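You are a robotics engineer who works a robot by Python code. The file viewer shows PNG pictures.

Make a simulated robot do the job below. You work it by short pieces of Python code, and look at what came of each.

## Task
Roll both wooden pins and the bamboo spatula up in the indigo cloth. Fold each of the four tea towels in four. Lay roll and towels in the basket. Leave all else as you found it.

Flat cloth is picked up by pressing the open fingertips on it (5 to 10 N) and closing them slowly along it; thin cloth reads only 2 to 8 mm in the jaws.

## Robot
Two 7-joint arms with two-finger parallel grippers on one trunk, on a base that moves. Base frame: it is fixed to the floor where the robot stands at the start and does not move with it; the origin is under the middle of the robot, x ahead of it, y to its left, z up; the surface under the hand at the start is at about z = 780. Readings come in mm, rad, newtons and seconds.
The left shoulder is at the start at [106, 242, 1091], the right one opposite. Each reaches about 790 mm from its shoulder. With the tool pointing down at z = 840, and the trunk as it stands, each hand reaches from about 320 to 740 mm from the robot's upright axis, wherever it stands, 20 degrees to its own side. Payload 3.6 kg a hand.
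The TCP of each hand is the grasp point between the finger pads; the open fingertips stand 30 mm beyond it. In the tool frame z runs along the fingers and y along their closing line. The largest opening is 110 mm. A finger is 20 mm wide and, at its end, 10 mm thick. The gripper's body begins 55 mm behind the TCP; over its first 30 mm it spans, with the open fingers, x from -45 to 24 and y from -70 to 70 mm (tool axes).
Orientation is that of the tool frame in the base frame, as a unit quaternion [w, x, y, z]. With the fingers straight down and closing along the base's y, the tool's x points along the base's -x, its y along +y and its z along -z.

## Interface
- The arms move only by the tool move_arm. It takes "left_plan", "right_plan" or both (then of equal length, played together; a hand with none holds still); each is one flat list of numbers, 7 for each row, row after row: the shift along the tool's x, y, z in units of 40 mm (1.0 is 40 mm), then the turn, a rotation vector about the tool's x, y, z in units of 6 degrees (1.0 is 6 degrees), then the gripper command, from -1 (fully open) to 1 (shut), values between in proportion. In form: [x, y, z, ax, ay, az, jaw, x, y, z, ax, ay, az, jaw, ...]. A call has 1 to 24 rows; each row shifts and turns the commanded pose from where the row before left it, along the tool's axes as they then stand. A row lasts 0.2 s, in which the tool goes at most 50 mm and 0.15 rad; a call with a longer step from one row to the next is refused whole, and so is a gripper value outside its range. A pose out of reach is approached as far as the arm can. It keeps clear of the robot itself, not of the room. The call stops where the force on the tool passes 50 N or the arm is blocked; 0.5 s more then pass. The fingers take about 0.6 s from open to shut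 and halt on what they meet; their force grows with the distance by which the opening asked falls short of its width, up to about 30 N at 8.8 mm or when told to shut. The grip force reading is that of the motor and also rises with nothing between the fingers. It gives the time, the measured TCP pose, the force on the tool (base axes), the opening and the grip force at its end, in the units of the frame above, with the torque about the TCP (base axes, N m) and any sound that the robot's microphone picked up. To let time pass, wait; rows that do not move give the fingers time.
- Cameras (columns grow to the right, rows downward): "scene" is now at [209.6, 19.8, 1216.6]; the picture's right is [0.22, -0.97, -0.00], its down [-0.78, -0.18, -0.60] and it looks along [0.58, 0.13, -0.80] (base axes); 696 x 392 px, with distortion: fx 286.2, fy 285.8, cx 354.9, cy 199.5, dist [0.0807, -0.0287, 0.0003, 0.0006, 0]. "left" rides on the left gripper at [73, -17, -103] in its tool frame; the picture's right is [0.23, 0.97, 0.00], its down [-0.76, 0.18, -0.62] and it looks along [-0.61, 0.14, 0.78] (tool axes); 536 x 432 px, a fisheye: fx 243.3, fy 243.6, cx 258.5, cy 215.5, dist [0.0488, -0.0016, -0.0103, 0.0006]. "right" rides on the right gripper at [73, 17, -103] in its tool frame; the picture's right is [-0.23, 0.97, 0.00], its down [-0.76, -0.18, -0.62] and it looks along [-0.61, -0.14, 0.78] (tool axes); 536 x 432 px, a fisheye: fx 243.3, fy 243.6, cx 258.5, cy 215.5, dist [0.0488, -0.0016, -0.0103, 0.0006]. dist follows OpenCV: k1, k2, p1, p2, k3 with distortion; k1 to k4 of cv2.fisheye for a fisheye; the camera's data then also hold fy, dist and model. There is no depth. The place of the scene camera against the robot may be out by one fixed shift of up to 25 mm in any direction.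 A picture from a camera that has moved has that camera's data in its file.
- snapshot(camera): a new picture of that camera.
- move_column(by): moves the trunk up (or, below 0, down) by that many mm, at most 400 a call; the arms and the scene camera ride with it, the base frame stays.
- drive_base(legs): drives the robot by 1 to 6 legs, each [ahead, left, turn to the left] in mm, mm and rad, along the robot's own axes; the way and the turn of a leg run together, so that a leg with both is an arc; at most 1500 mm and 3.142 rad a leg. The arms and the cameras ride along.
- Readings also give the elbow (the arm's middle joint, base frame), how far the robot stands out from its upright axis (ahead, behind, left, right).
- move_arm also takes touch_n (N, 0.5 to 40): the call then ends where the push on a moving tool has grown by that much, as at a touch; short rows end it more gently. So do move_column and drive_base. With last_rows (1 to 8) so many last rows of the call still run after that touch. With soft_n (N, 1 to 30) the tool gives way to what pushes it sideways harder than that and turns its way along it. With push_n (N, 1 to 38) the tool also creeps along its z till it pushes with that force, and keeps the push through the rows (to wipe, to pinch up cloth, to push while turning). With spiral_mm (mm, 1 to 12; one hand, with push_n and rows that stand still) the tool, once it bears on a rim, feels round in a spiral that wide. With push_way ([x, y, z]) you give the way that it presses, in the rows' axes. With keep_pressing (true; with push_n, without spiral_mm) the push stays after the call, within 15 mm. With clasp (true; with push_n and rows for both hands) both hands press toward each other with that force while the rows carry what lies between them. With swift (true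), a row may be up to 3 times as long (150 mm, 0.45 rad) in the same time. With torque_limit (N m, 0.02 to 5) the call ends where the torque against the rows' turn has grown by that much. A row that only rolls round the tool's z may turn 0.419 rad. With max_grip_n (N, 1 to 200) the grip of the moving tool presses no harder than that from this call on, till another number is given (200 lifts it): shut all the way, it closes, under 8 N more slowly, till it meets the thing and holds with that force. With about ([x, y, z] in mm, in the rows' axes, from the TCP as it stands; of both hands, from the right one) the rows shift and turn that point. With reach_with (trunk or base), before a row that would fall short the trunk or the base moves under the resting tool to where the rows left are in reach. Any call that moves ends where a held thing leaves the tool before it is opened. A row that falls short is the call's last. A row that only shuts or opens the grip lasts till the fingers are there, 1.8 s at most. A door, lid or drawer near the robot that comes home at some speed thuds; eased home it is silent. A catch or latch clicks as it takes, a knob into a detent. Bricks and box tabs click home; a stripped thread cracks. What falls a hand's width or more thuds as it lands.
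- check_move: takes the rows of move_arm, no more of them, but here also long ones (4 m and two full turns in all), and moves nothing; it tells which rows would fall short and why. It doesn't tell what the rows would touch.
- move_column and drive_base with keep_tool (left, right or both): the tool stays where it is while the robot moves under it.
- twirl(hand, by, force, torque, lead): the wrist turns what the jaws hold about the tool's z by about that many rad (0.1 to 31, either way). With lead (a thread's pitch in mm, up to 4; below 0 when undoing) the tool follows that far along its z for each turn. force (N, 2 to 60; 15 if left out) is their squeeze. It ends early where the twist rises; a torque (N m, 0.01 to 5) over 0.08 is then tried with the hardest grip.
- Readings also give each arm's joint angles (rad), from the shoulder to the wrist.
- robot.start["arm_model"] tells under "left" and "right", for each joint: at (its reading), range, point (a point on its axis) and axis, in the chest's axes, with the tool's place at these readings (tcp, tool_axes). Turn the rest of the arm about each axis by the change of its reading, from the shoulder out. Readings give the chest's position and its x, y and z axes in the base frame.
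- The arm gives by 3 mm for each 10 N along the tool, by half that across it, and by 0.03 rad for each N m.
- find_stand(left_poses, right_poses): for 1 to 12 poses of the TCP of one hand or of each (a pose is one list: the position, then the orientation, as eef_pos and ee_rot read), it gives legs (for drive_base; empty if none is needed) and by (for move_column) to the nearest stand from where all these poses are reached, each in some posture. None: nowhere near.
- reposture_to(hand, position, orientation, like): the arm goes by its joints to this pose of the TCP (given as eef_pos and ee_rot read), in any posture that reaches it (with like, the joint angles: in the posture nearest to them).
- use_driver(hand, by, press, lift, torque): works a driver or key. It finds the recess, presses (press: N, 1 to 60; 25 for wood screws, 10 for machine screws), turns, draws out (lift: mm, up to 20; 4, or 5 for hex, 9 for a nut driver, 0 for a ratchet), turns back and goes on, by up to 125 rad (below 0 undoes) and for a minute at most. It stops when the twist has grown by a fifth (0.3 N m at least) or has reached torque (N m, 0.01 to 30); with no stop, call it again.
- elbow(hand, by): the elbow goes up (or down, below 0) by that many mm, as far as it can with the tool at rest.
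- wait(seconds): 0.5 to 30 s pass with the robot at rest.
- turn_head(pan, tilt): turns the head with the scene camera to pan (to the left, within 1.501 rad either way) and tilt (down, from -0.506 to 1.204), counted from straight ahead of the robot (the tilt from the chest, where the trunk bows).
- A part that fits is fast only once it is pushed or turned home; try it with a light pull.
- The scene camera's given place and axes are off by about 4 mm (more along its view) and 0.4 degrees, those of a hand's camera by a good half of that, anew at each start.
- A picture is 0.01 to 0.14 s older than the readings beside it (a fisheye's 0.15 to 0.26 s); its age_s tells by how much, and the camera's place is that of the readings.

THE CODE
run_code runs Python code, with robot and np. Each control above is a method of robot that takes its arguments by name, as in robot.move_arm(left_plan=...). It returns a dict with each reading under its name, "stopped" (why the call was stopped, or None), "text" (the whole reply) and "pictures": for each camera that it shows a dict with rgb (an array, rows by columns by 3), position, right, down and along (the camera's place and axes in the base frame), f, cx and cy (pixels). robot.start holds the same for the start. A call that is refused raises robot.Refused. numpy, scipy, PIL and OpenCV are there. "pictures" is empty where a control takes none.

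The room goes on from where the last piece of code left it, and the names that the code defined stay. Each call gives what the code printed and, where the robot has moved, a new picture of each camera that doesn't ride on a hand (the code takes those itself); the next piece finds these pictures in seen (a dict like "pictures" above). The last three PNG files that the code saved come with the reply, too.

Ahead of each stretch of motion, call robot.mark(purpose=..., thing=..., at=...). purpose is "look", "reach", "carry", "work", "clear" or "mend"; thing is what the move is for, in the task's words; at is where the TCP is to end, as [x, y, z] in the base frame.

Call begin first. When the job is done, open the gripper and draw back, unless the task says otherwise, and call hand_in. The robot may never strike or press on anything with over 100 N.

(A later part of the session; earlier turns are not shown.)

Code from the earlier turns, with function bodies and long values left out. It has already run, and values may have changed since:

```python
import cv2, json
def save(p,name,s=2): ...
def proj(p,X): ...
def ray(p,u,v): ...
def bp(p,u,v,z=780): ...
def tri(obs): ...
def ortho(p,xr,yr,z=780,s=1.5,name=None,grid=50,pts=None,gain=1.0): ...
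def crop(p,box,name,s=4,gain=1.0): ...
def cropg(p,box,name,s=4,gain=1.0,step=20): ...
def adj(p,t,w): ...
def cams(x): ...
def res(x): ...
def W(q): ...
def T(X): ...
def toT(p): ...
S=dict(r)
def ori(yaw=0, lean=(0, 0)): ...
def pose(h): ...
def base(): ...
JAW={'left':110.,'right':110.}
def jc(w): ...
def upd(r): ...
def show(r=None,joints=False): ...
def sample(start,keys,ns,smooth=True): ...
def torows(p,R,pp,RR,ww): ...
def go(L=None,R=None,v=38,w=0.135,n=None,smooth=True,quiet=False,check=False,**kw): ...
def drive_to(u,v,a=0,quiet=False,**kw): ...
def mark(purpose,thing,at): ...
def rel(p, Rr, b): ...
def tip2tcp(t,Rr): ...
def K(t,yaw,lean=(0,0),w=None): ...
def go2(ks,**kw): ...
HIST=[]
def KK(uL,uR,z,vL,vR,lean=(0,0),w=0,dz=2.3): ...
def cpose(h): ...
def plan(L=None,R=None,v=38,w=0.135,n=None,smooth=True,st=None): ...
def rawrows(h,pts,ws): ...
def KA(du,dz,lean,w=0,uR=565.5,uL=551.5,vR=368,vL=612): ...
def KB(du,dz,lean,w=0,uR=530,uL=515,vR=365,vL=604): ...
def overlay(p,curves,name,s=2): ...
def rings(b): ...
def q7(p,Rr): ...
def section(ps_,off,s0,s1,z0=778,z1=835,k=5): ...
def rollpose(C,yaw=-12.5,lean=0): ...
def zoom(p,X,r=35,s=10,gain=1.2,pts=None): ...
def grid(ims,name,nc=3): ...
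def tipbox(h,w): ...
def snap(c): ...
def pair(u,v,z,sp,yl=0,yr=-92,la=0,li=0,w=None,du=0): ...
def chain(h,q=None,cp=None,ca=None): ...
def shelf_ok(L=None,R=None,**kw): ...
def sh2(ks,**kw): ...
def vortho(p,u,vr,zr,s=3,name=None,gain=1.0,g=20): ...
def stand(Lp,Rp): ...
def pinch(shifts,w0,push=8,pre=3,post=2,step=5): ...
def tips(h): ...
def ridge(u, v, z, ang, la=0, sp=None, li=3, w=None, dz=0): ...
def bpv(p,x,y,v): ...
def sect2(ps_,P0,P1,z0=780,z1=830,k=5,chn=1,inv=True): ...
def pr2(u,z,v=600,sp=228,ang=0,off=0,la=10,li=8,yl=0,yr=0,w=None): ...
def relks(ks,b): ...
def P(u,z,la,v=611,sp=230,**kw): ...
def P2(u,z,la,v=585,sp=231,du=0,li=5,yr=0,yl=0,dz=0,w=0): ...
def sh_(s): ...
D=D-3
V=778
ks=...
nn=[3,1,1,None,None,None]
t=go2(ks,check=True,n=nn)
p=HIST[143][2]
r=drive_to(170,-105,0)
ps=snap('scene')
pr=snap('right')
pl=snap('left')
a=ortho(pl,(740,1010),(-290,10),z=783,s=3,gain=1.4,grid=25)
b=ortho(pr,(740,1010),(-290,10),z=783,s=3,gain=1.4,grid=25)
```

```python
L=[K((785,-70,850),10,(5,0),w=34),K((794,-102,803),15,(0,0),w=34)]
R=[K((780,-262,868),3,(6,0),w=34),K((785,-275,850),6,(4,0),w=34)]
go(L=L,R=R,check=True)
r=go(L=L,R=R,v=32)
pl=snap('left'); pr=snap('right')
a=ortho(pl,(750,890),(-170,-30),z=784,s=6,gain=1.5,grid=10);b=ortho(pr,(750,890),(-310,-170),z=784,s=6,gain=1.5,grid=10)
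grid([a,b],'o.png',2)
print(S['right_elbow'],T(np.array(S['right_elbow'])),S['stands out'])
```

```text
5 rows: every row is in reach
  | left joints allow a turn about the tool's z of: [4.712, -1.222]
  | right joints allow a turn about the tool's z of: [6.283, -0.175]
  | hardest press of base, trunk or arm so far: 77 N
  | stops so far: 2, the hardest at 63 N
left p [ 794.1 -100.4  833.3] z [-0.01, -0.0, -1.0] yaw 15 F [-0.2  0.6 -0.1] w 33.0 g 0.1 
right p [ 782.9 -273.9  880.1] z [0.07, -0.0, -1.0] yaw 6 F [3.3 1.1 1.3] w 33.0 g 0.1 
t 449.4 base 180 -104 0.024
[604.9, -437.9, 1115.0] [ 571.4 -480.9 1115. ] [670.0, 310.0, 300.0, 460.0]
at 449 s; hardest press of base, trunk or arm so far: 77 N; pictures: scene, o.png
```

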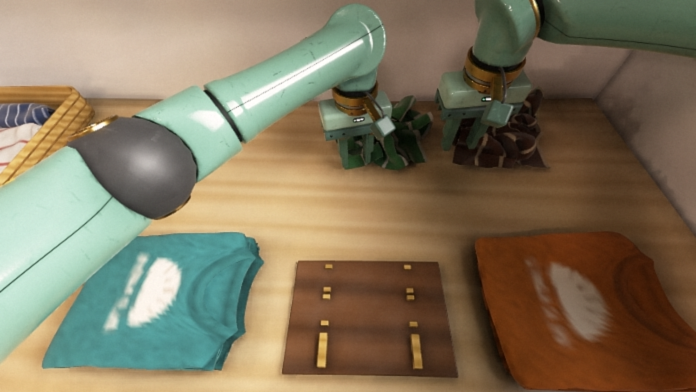

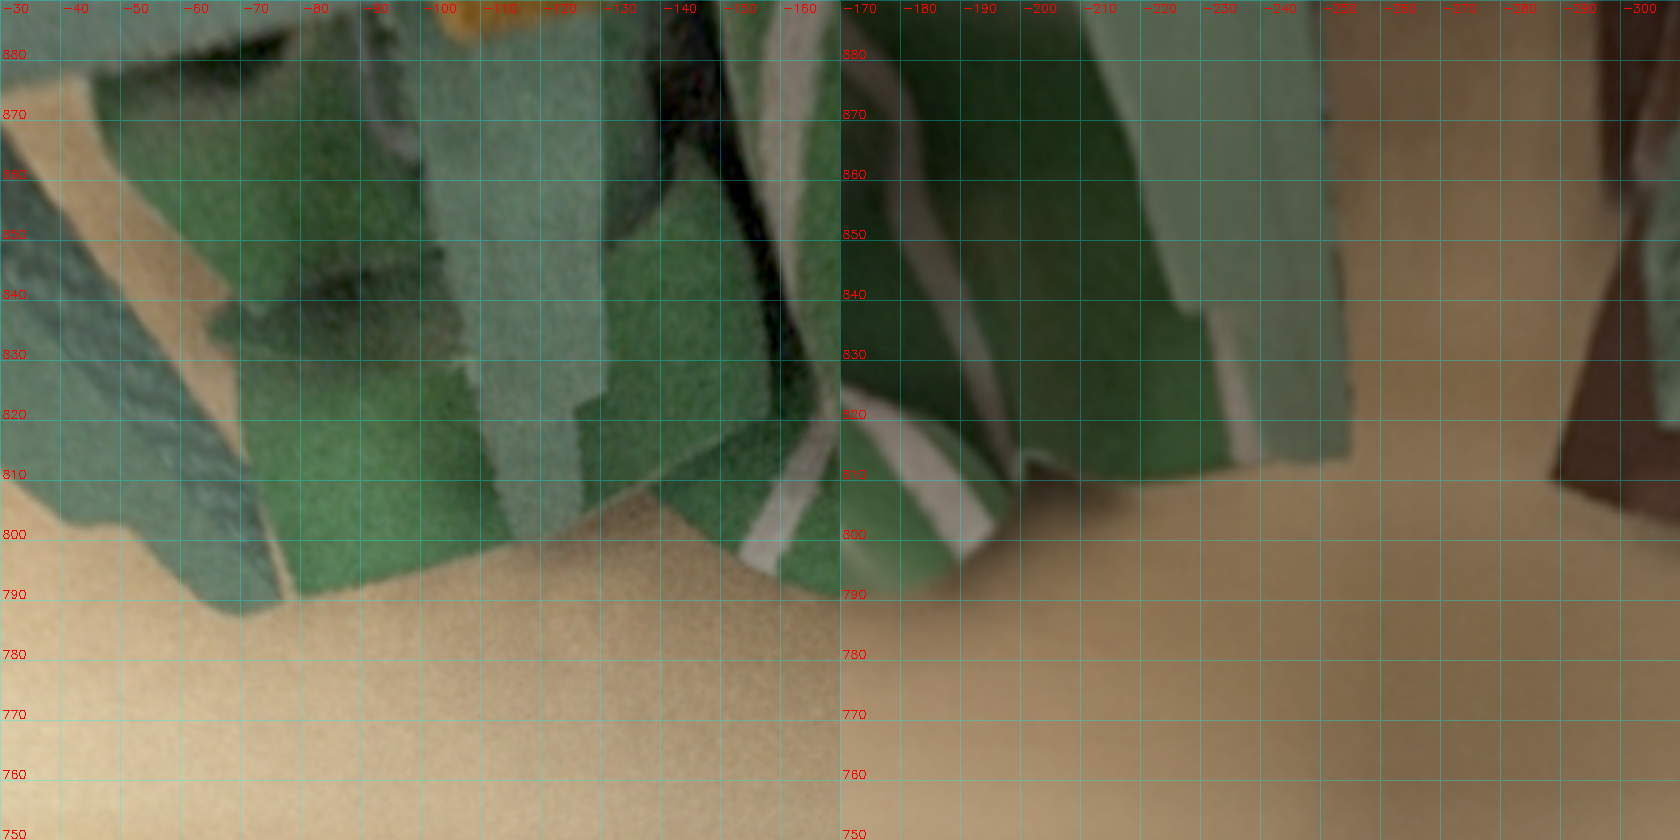

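```python
r=go(L=[K((798.5,-100.5,788.5),15,(0,0),w=34)],v=12,quiet=True)
r=pinch({'left':[0,0,0]},34,push=8,step=7)
pl=snap('left'); pr=snap('right')
a=ortho(pl,(750,890),(-170,-30),z=784,s=6,gain=1.5,grid=10);b=ortho(pr,(750,890),(-210,-70),z=784,s=6,gain=1.5,grid=10)
grid([a,b],'o.png',2)
```

```text
| left joints allow a turn about the tool's z of: [4.712, -1.222]
  | hardest press of base, trunk or arm so far: 77 N
  | stops so far: 2, the hardest at 63 N
left p [ 798.9 -101.1  817. ] z [0.01, 0.0, -1.0] yaw 15 F [-0.   0.9  9. ] w 1.6 g 30.0 
right p [ 782.  -273.5  880.5] z [0.07, -0.0, -1.0] yaw 6 F [3.4 1.3 1.4] w 33.0 g 0.2 
t 453.6 base 180 -104 0.024
at 454 s; hardest press of base, trunk or arm so far: 77 N; pictures: scene, o.png
```

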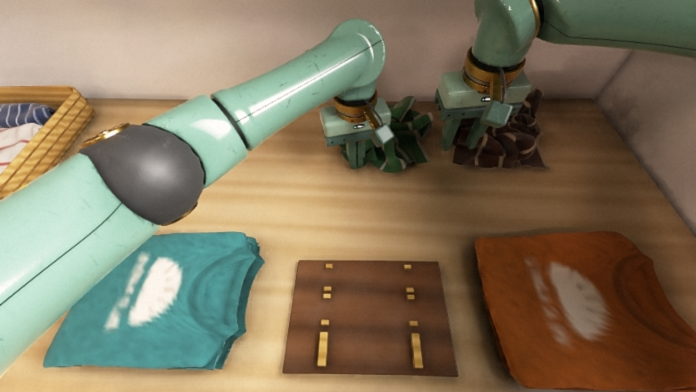

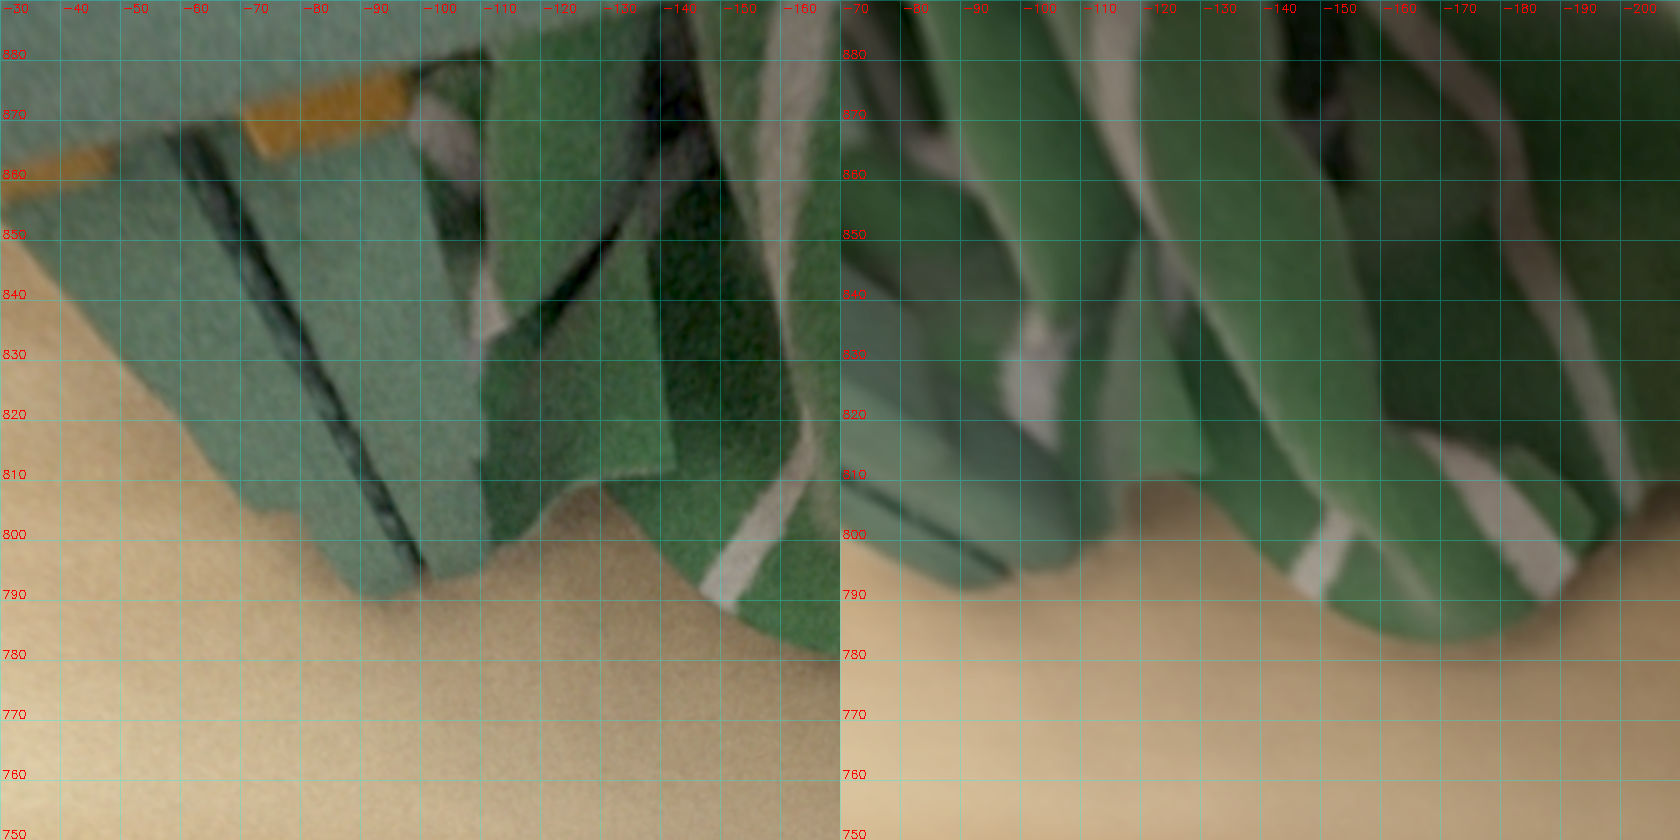

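```python
mark('reach','green tea towel',(812,-215,815))
L=[K((794,-88,797),13,(1,0),w=0),K((778,-15,800),8,(3,0),w=0)]
R=[K((788,-268,848),6,(4,0),w=34),K((792,-228,835),6,(2,0),w=34)]
r=go(L=L,R=R,v=24)
pl=snap('left'); pr=snap('right'); ps=snap('scene')
a=ortho(pl,(740,900),(-170,10),z=784,s=5,gain=1.5,grid=10);b=ortho(pr,(740,900),(-280,-100),z=784,s=5,gain=1.5,grid=10)
grid([a,b],'o.png',2)
grid([cv2.resize(pl['rgb'],None,fx=1.6,fy=1.6,interpolation=cv2.INTER_CUBIC),cv2.resize(pr['rgb'],None,fx=1.6,fy=1.6,interpolation=cv2.INTER_CUBIC)],'h.png',2)
```

```text
| left joints allow a turn about the tool's z of: [4.712, -1.222]
  | right joints allow a turn about the tool's z of: [6.109, -0.175]
  | hardest press of base, trunk or arm so far: 77 N
  | stops so far: 2, the hardest at 63 N
left p [776.3 -14.3 830. ] z [0.05, -0.0, -1.0] yaw 8 F [ 0.1  0.6 -0.2] w 1.6 g 30.3 
right p [ 791.3 -228.   864.6] z [0.04, -0.0, -1.0] yaw 6 F [3.3 0.9 1.5] w 33.0 g 0.1 
t 455.1 base 180 -104 0.024
at 455 s; hardest press of base, trunk or arm so far: 77 N; pictures: scene, o.png, h.png
```

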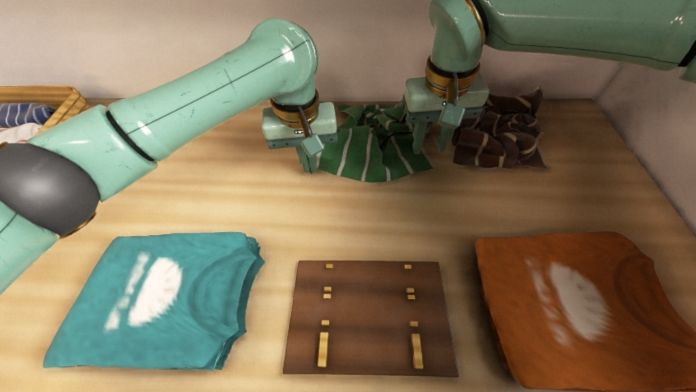

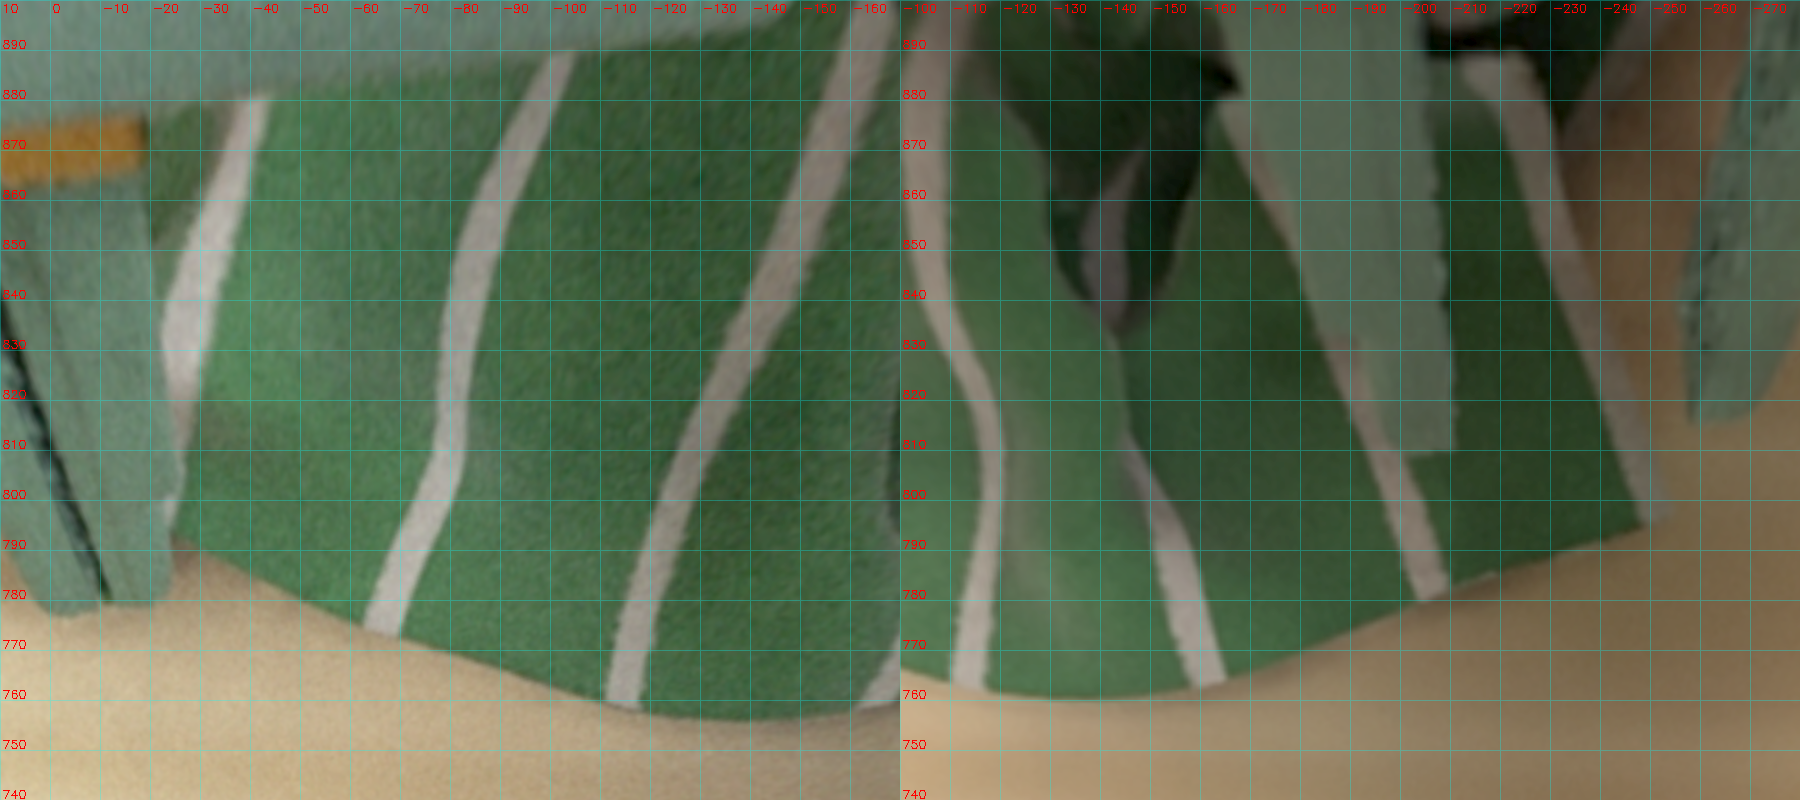

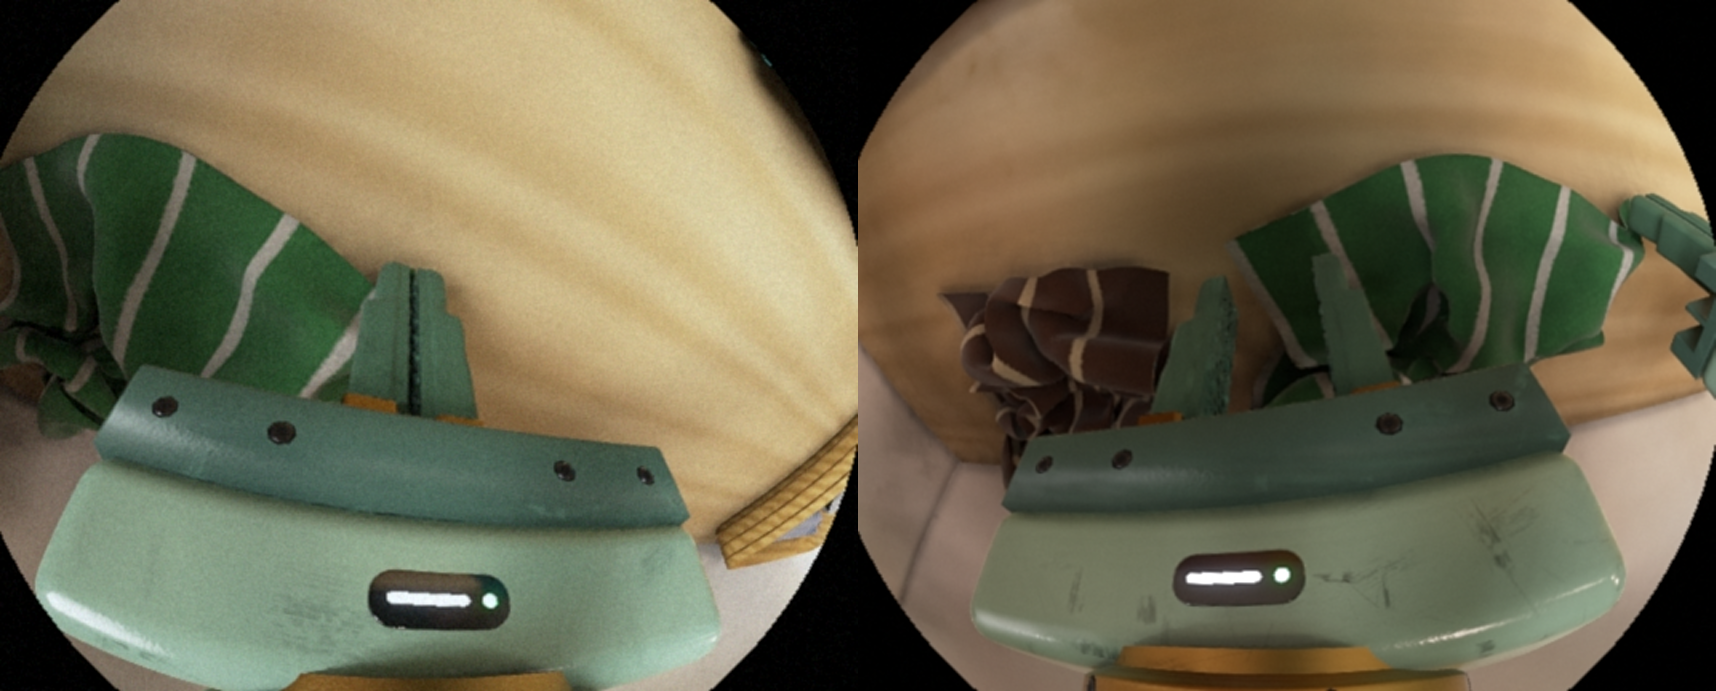

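```python
L=[K((780,-24,800),8,(3,0),w=0)]
R=[K((795,-232.5,797),13,(0,0),w=34),K((795.5,-233,785.5),14,(0,0),w=34)]
t=go(L=L,R=R,check=True)
assert 'every row is in reach' in t
r=go(L=L,R=R,v=18)
pr=snap('right')
b=ortho(pr,(740,900),(-300,-120),z=784,s=5,gain=1.5,grid=10,name='o.png')
```

```text
Traceback (most recent call last):
  File "code7", line 66, in go
    out=plan(L,R,v,w,n,smooth); N=len(next(iter(out.values()))[0])
  File "code40", line 9, in plan
    return _plan(L,R,v,w,n,smooth,st)
  File "code7", line 52, in plan
    _,_,_,ps,Rl=sample(st[h],k,np.ones(m,int))
                ~~~~~~^^^^^^^^^^^^^^^^^^^^^^^^
  File "code7", line 36, in sample
    pp=PchipInterpolator(t,ps)(tt) if smooth and len(t)>2 else np.stack([np.interp(tt,t,ps[:,i]) for i in range(3)],1)
                                                                         ~~~~~~~~~^^^^^^^^^^^^^^
ValueError: fp and xp are not of the same length.
at 455 s; hardest press of base, trunk or arm so far: 77 N; pictures: none, as the robot has not moved
```

```python
L=[K((780,-22,800),8,(3,0),w=0),K((780,-24,800),8,(3,0),w=0)]
R=[K((795,-232.5,799),13,(0,0),w=34),K((795.5,-233,786),14,(0,0),w=34)]
t=go(L=L,R=R,check=True)
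assert 'every row is in reach' in t
r=go(L=L,R=R,v=18)
pr=snap('right')
b=ortho(pr,(740,900),(-300,-120),z=784,s=5,gain=1.5,grid=10,name='o.png')
```

```text
2 rows: every row is in reach
  | left joints allow a turn about the tool's z of: [4.712, -1.222]
  | right joints allow a turn about the tool's z of: [6.283, 0.0]
  | hardest press of base, trunk or arm so far: 77 N
  | stops so far: 2, the hardest at 63 N
left p [778.7 -24.4 829.6] z [0.05, -0.0, -1.0] yaw 8 F [-0.3  0.4 -0.4] w 1.6 g 29.8 
right p [ 795.8 -232.9  815.8] z [-0.01, -0.0, -1.0] yaw 14 F [4.  1.2 1.3] w 33.0 g 0.1 
t 456.4 base 180 -104 0.024
at 456 s; hardest press of base, trunk or arm so far: 77 N; pictures: scene, o.png
```

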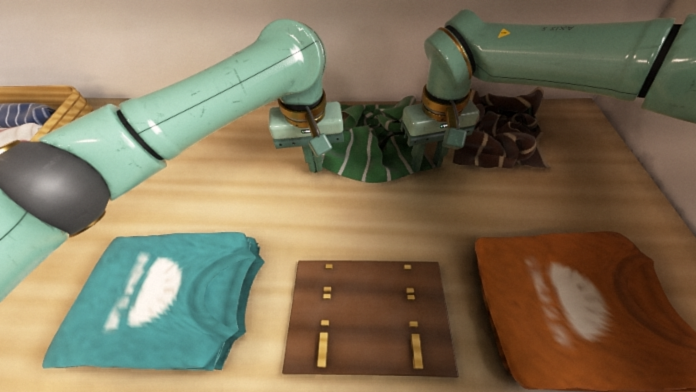

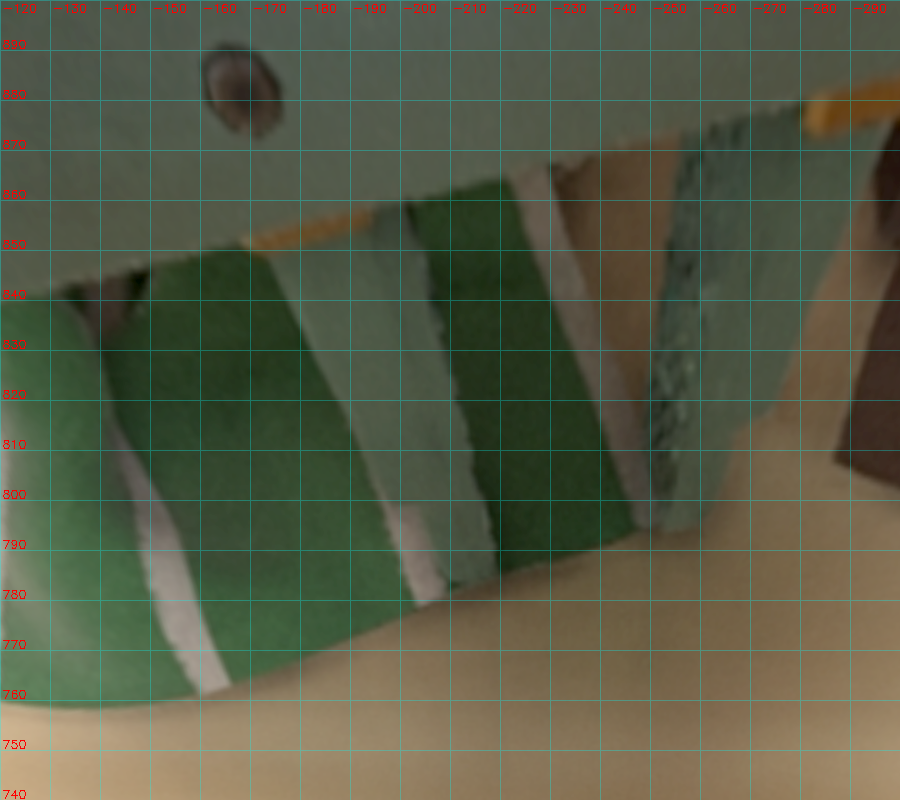

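```python
def pinch2(h,w0,pre_shift,push=8,step=7,pre=3,post=2):
    k=max(1,int(round((w0-12)/step))); seq=list(np.linspace(w0,12,k+1)[1:])+[0,0]
    ws=[w0]*pre+seq+[0]*post
    r=upd(robot.move_arm(**{h+'_plan':rawrows(h,[pre_shift]*len(ws),ws)},push_n=push,max_grip_n=200)); JAW[h]=0.; show(r); return r
r=pinch2('right',34,[-0.5,3.5,0])
pr=snap('right')
b=ortho(pr,(740,900),(-300,-120),z=784,s=5,gain=1.5,grid=10,name='o.png')
```

```text
| right joints allow a turn about the tool's z of: [6.283, 0.0]
  | hardest press of base, trunk or arm so far: 77 N
  | stops so far: 2, the hardest at 63 N
left p [777.8 -24.4 829.9] z [0.06, -0.0, -1.0] yaw 8 F [-0.1  0.2 -0.2] w 1.6 g 30.1 
right p [ 795.  -228.9  812. ] z [0.0, 0.0, -1.0] yaw 14 F [4.5 1.7 8.9] w 8.6 g 27.9 
t 458.9 base 180 -104 0.024
at 459 s; hardest press of base, trunk or arm so far: 77 N; pictures: scene, o.png
```

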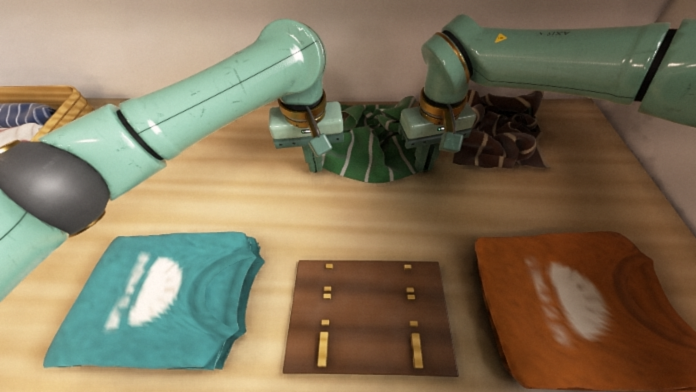

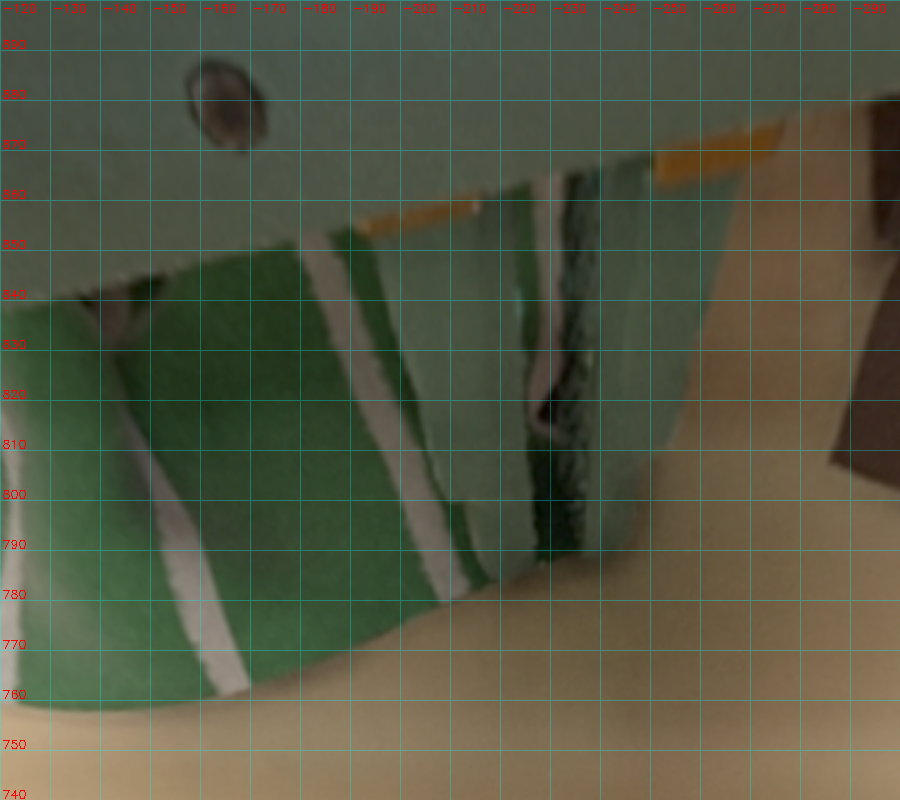

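```python
mark('carry','green tea towel',(545,-110,1270))
ks=[(K((778,-20,825),6,(5,-3),w=0),K((788,-229,818),10,(4,3),w=0)),
    pr2(742,880,-120,216,la=14,yl=3,yr=2,w=0),pr2(682,950,-114,220,la=26,yr=-6,w=0),pr2(662,1050,-110,223,la=30,yr=-10,w=0),pr2(650,1165,-108,224,la=32,yr=-10,w=0),pr2(560,1245,-106,224,la=32,yr=-10,w=0)]
print(sh2(ks)); t=go2(ks,check=True)
assert 'every row is in reach' in t
r=go2(ks,v=36)
ps=snap('scene'); pr=snap('right'); pl=snap('left')
save(ps,'s.png',2)
grid([cv2.resize(pl['rgb'],None,fx=1.6,fy=1.6,interpolation=cv2.INTER_CUBIC),cv2.resize(pr['rgb'],None,fx=1.6,fy=1.6,interpolation=cv2.INTER_CUBIC)],'h.png',2)
```

```text
58
19 rows: every row is in reach
  | left joints allow a turn about the tool's z of: [5.411, -1.047]
  | right joints allow a turn about the tool's z of: [5.585, -0.698]
  | hardest press of base, trunk or arm so far: 77 N
  | stops so far: 2, the hardest at 63 N
left p [ 545.7    9.  1270.4] z [0.53, -0.13, -0.84] yaw -2 F [-0.9  0.5 -0.8] w 1.6 g 30.0 
right p [ 547.4 -221.5 1273.2] z [0.52, 0.13, -0.84] yaw -7 F [3.2 0.7 0.9] w 8.4 g 26.7 
t 463.2 base 180 -104 0.024
at 463 s; hardest press of base, trunk or arm so far: 77 N; pictures: scene, s.png, h.png
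```

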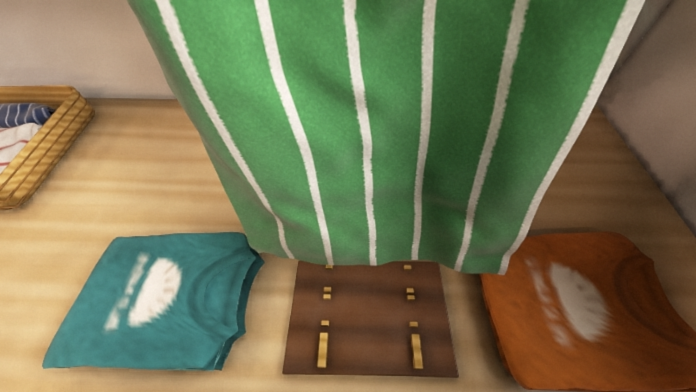

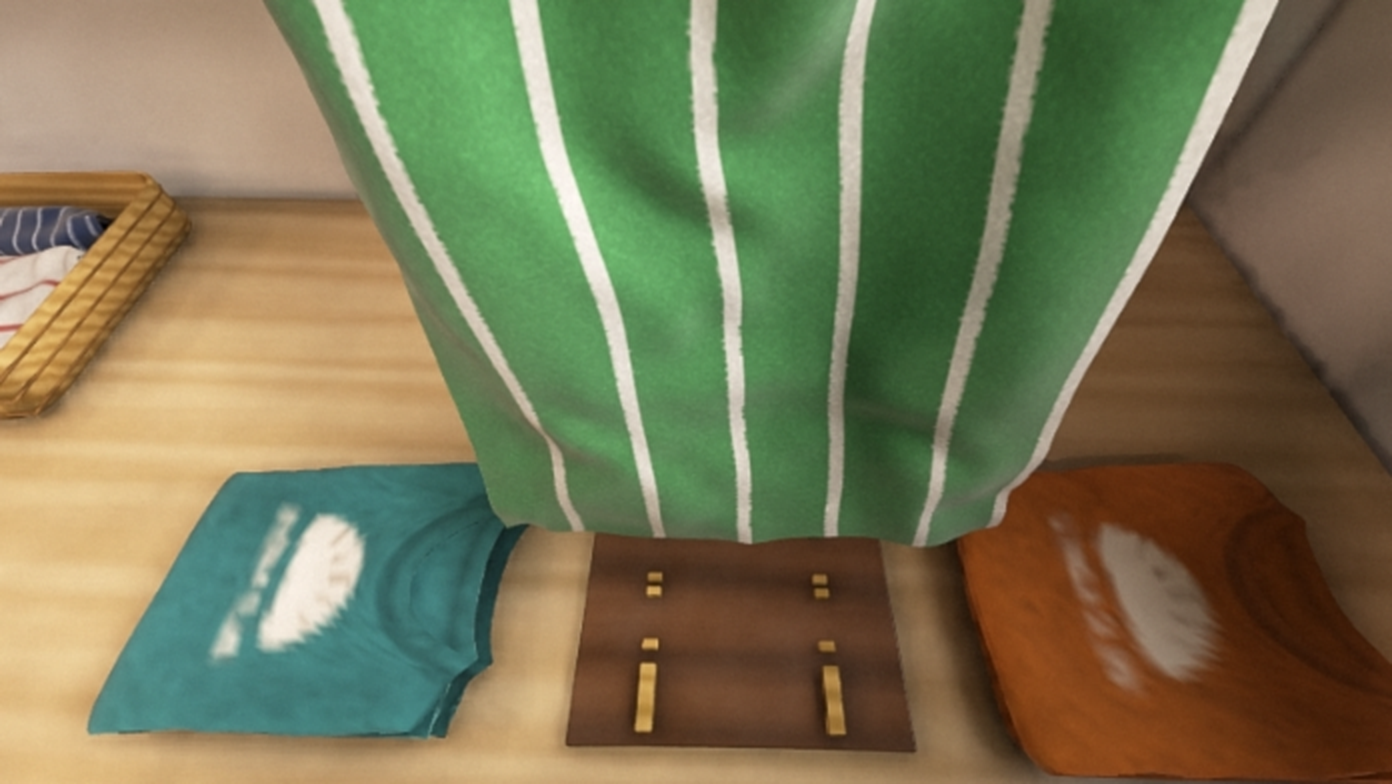

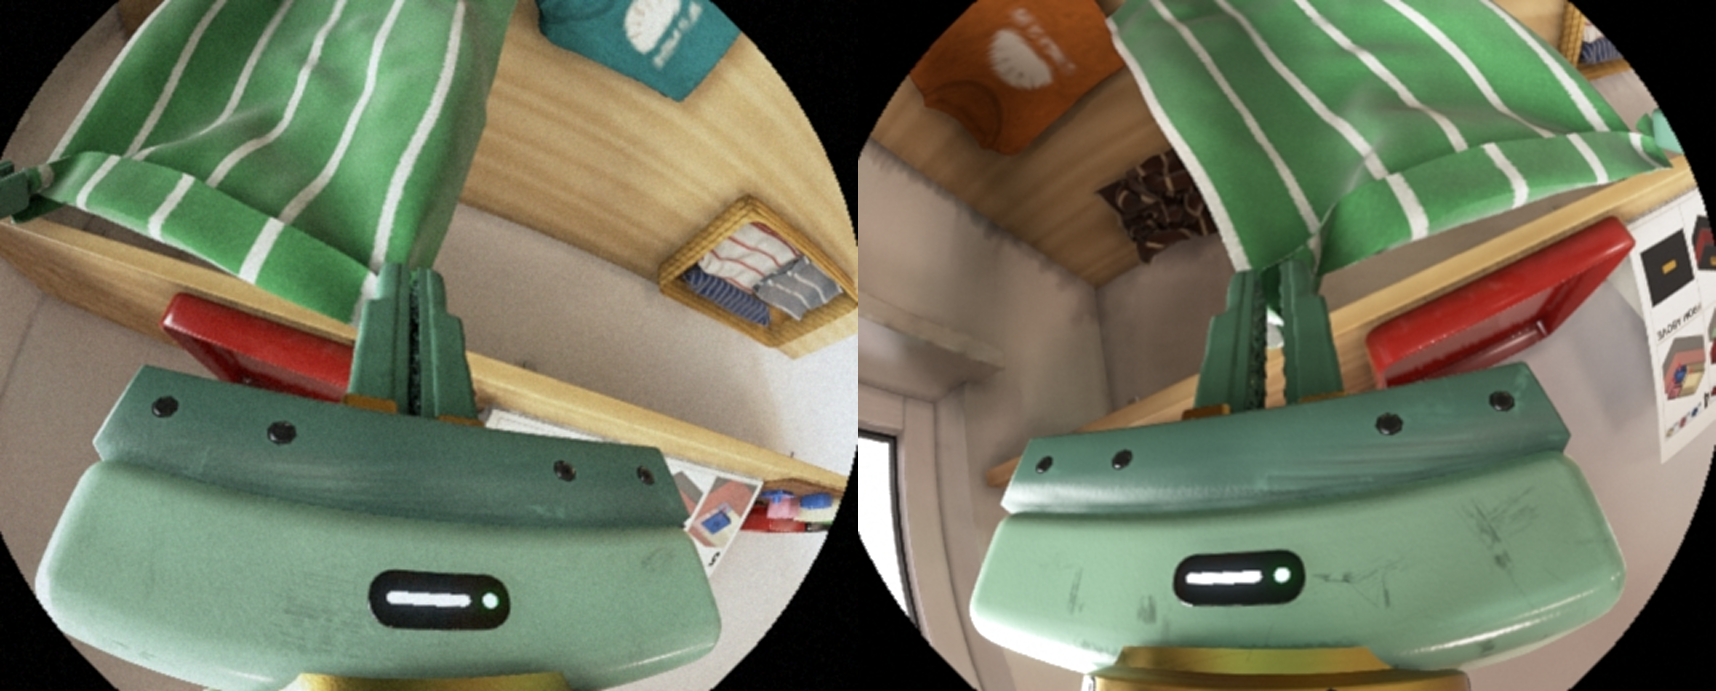

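```python
mark('carry','green tea towel',(325,600,1270))
r=drive_to(-45,600,0,quiet=True); print(base(),tips('left'),tips('right'))
mark('work','green tea towel',(612,600,1000))
def P(u,z,la,v=600,sp=226,**kw): return pr2(u,z,v,sp,la=la,yr=kw.pop('yr',-10),w=kw.pop('w',0),**kw)
ks=[P(320,1190,32),P(318,1115,30),P(365,1088,30),P(440,1085,30),P(513,1082,28),P(594,1000,22),P(620,970,19)]
print(sh2(ks)); t=go2(ks,check=True)
assert 'every row is in reach' in t
r=go2(ks,v=32)
ps=snap('scene'); pr=snap('right'); pl=snap('left')
o=ortho(ps,(350,700),(400,820),z=782,s=3,name='o.png',gain=1.0)
grid([cv2.resize(pl['rgb'],None,fx=1.6,fy=1.6,interpolation=cv2.INTER_CUBIC),cv2.resize(pr['rgb'],None,fx=1.6,fy=1.6,interpolation=cv2.INTER_CUBIC)],'h.png',2)
```

```text
[-46.  597.7  -0. ] [ 338.3  694.4 1245.3] [ 333.9  471.7 1247.7]
106
16 rows: every row is in reach
  | left joints allow a turn about the tool's z of: [4.712, -1.571]
  | right joints allow a turn about the tool's z of: [5.934, -0.524]
  | hardest press of base, trunk or arm so far: 77 N
  | stops so far: 2, the hardest at 63 N
left p [610.3 716.7 998.5] z [0.33, -0.13, -0.94] yaw -1 F [-0.3  0.3 -0.4] w 1.6 g 30.0 
right p [609.3 482.6 997.7] z [0.33, 0.14, -0.93] yaw -8 F [2.7 0.5 1.3] w 8.4 g 26.8 
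t 473.1 base -46 598 -0.006
at 473 s; hardest press of base, trunk or arm so far: 77 N; pictures: scene, o.png, h.png
```

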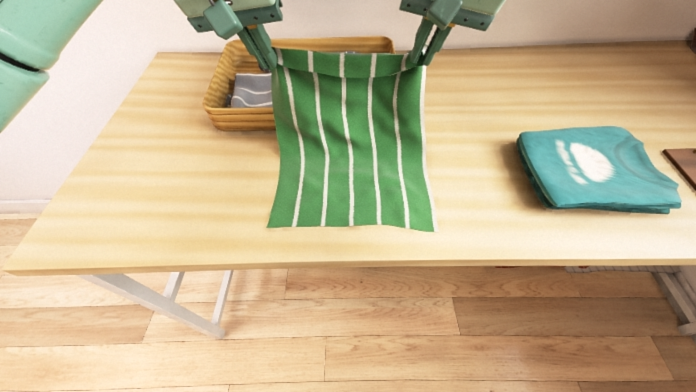

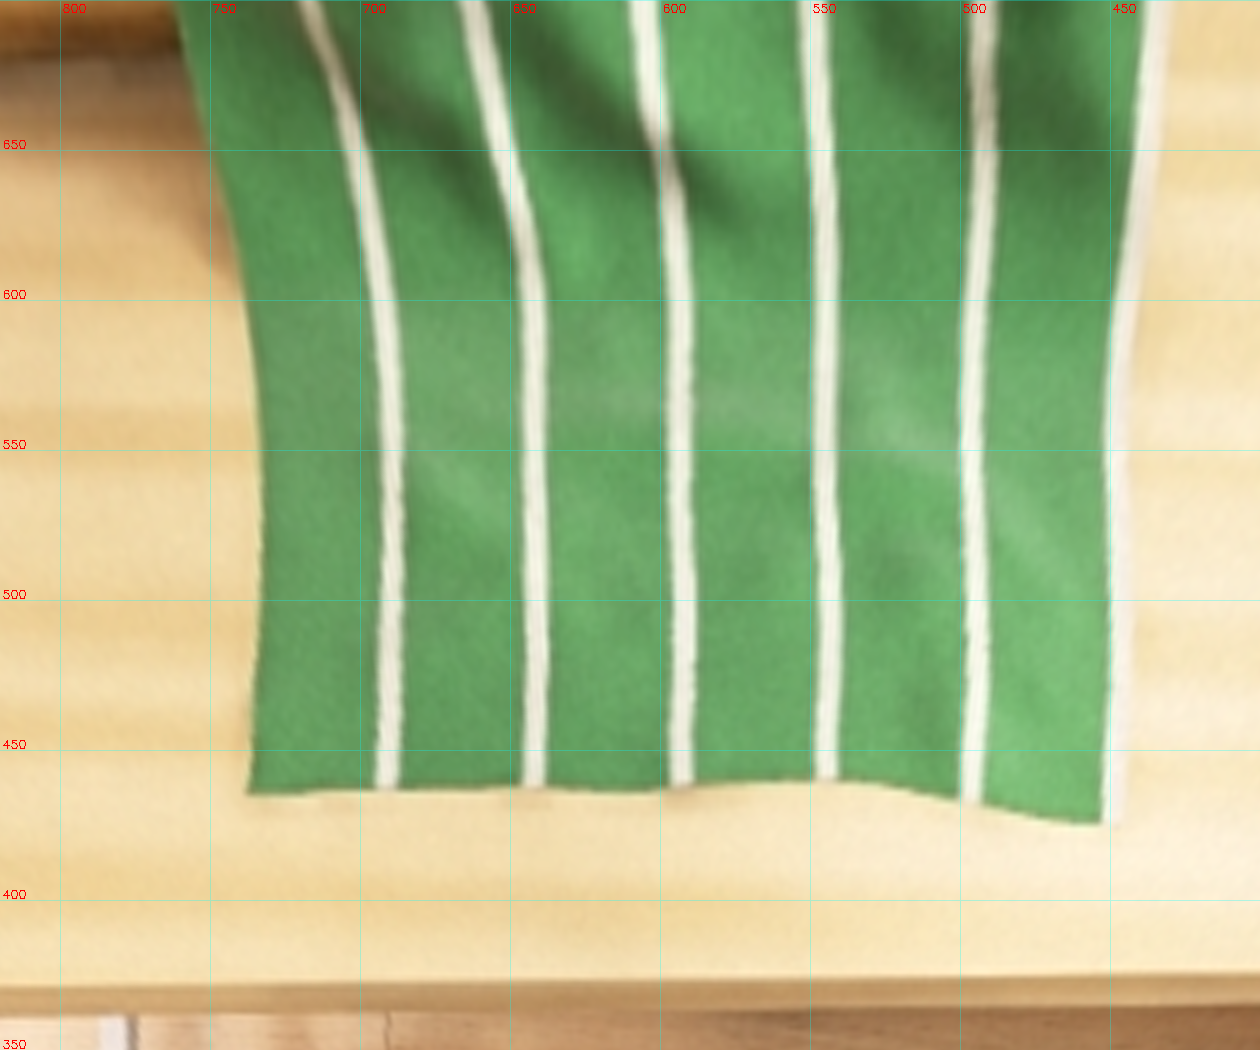

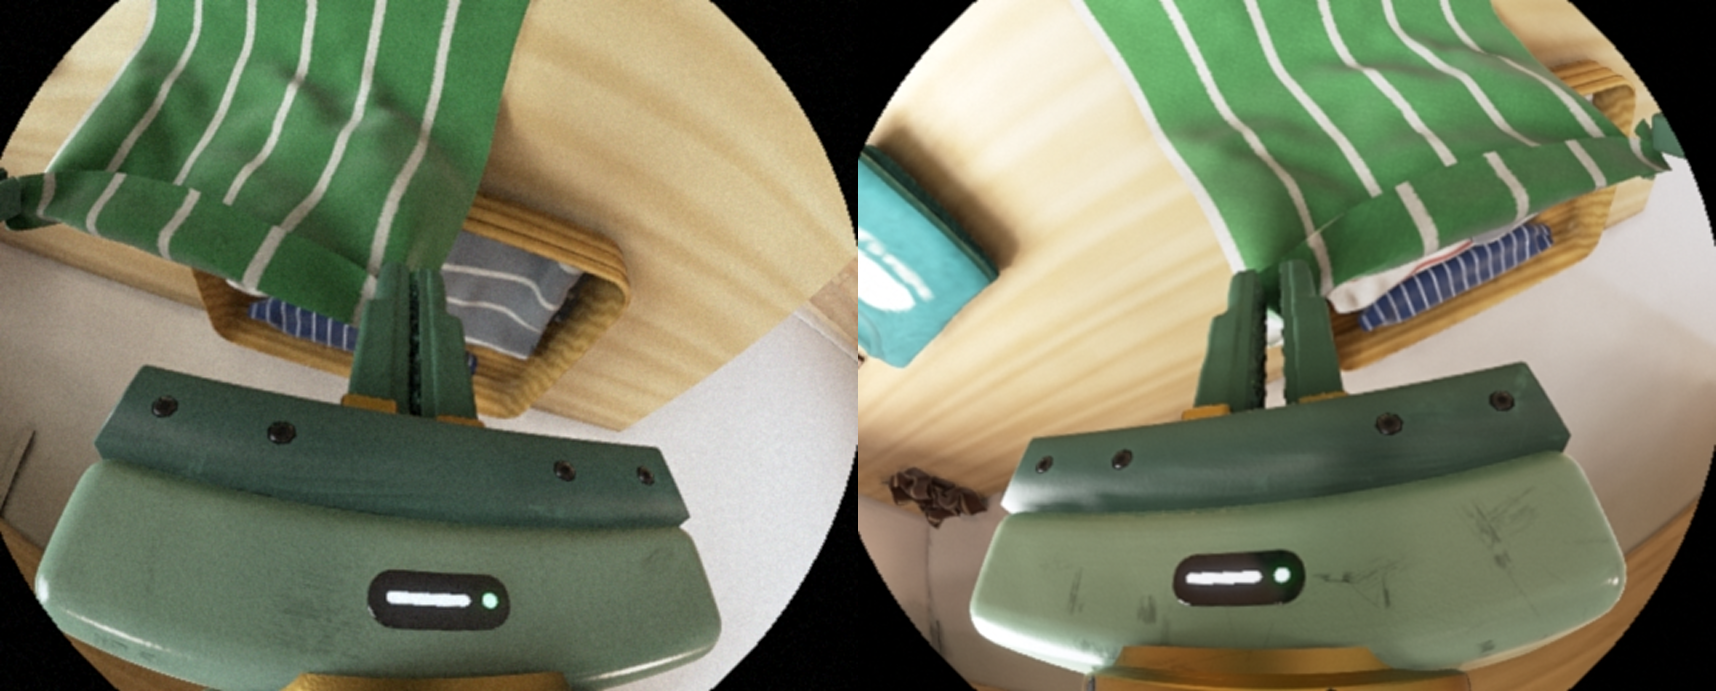

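```python
mark('work','green tea towel',(430,591,822))
kw=dict(sp=226)
ks=[P2(590,925,13,v=597,yr=-7,li=7,**kw),P2(528,862,5,v=593,du=4,yr=-4,**kw),P2(484,820,-3,v=591,du=7,yr=-2,li=4,**kw),P2(456,803,-8,v=591,du=7,li=3,dz=2,**kw),P2(429,793,-10,v=591,du=7,li=3,dz=2,**kw)]
t=go2(ks,check=True)
assert 'every row is in reach' in t
r=go2(ks,v=26)
ps=snap('scene'); pr=snap('right'); pl=snap('left')
a=ortho(pl,(380,540),(560,780),z=783,s=4,gain=1.2,grid=25); b=ortho(pr,(380,540),(400,620),z=783,s=4,gain=1.2,grid=25)
grid([a,b],'o.png',2)
o=ortho(ps,(380,720),(400,820),z=784,s=3,name='o2.png',gain=1.0)
```

```text
9 rows: every row is in reach
STOPPED: stopped in row 13 (right hand): the held thing left the tool; the commanded pose is now the measured one
  | left joints allow a turn about the tool's z of: [5.236, -1.92]
  | right joints allow a turn about the tool's z of: [5.934, -0.524]
  | hardest press of base, trunk or arm so far: 77 N
  | stops so far: 2, the hardest at 63 N
  | stopped in row 13 (right hand): the held thing left the tool; the commanded pose is now the measured one
left p [456.3 705.3 830.9] z [-0.15, -0.05, -0.99] yaw 0 F [-0.3  0.5  0. ] w 1.6 g 29.9 
right p [449.2 476.6 829.3] z [-0.15, 0.06, -0.99] yaw -0 F [3.5 1.  1.2] w 0.0 g 0.0 
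t 476.4 base -46 598 -0.006
at 476 s; hardest press of base, trunk or arm so far: 77 N; pictures: scene, o.png, o2.png
```

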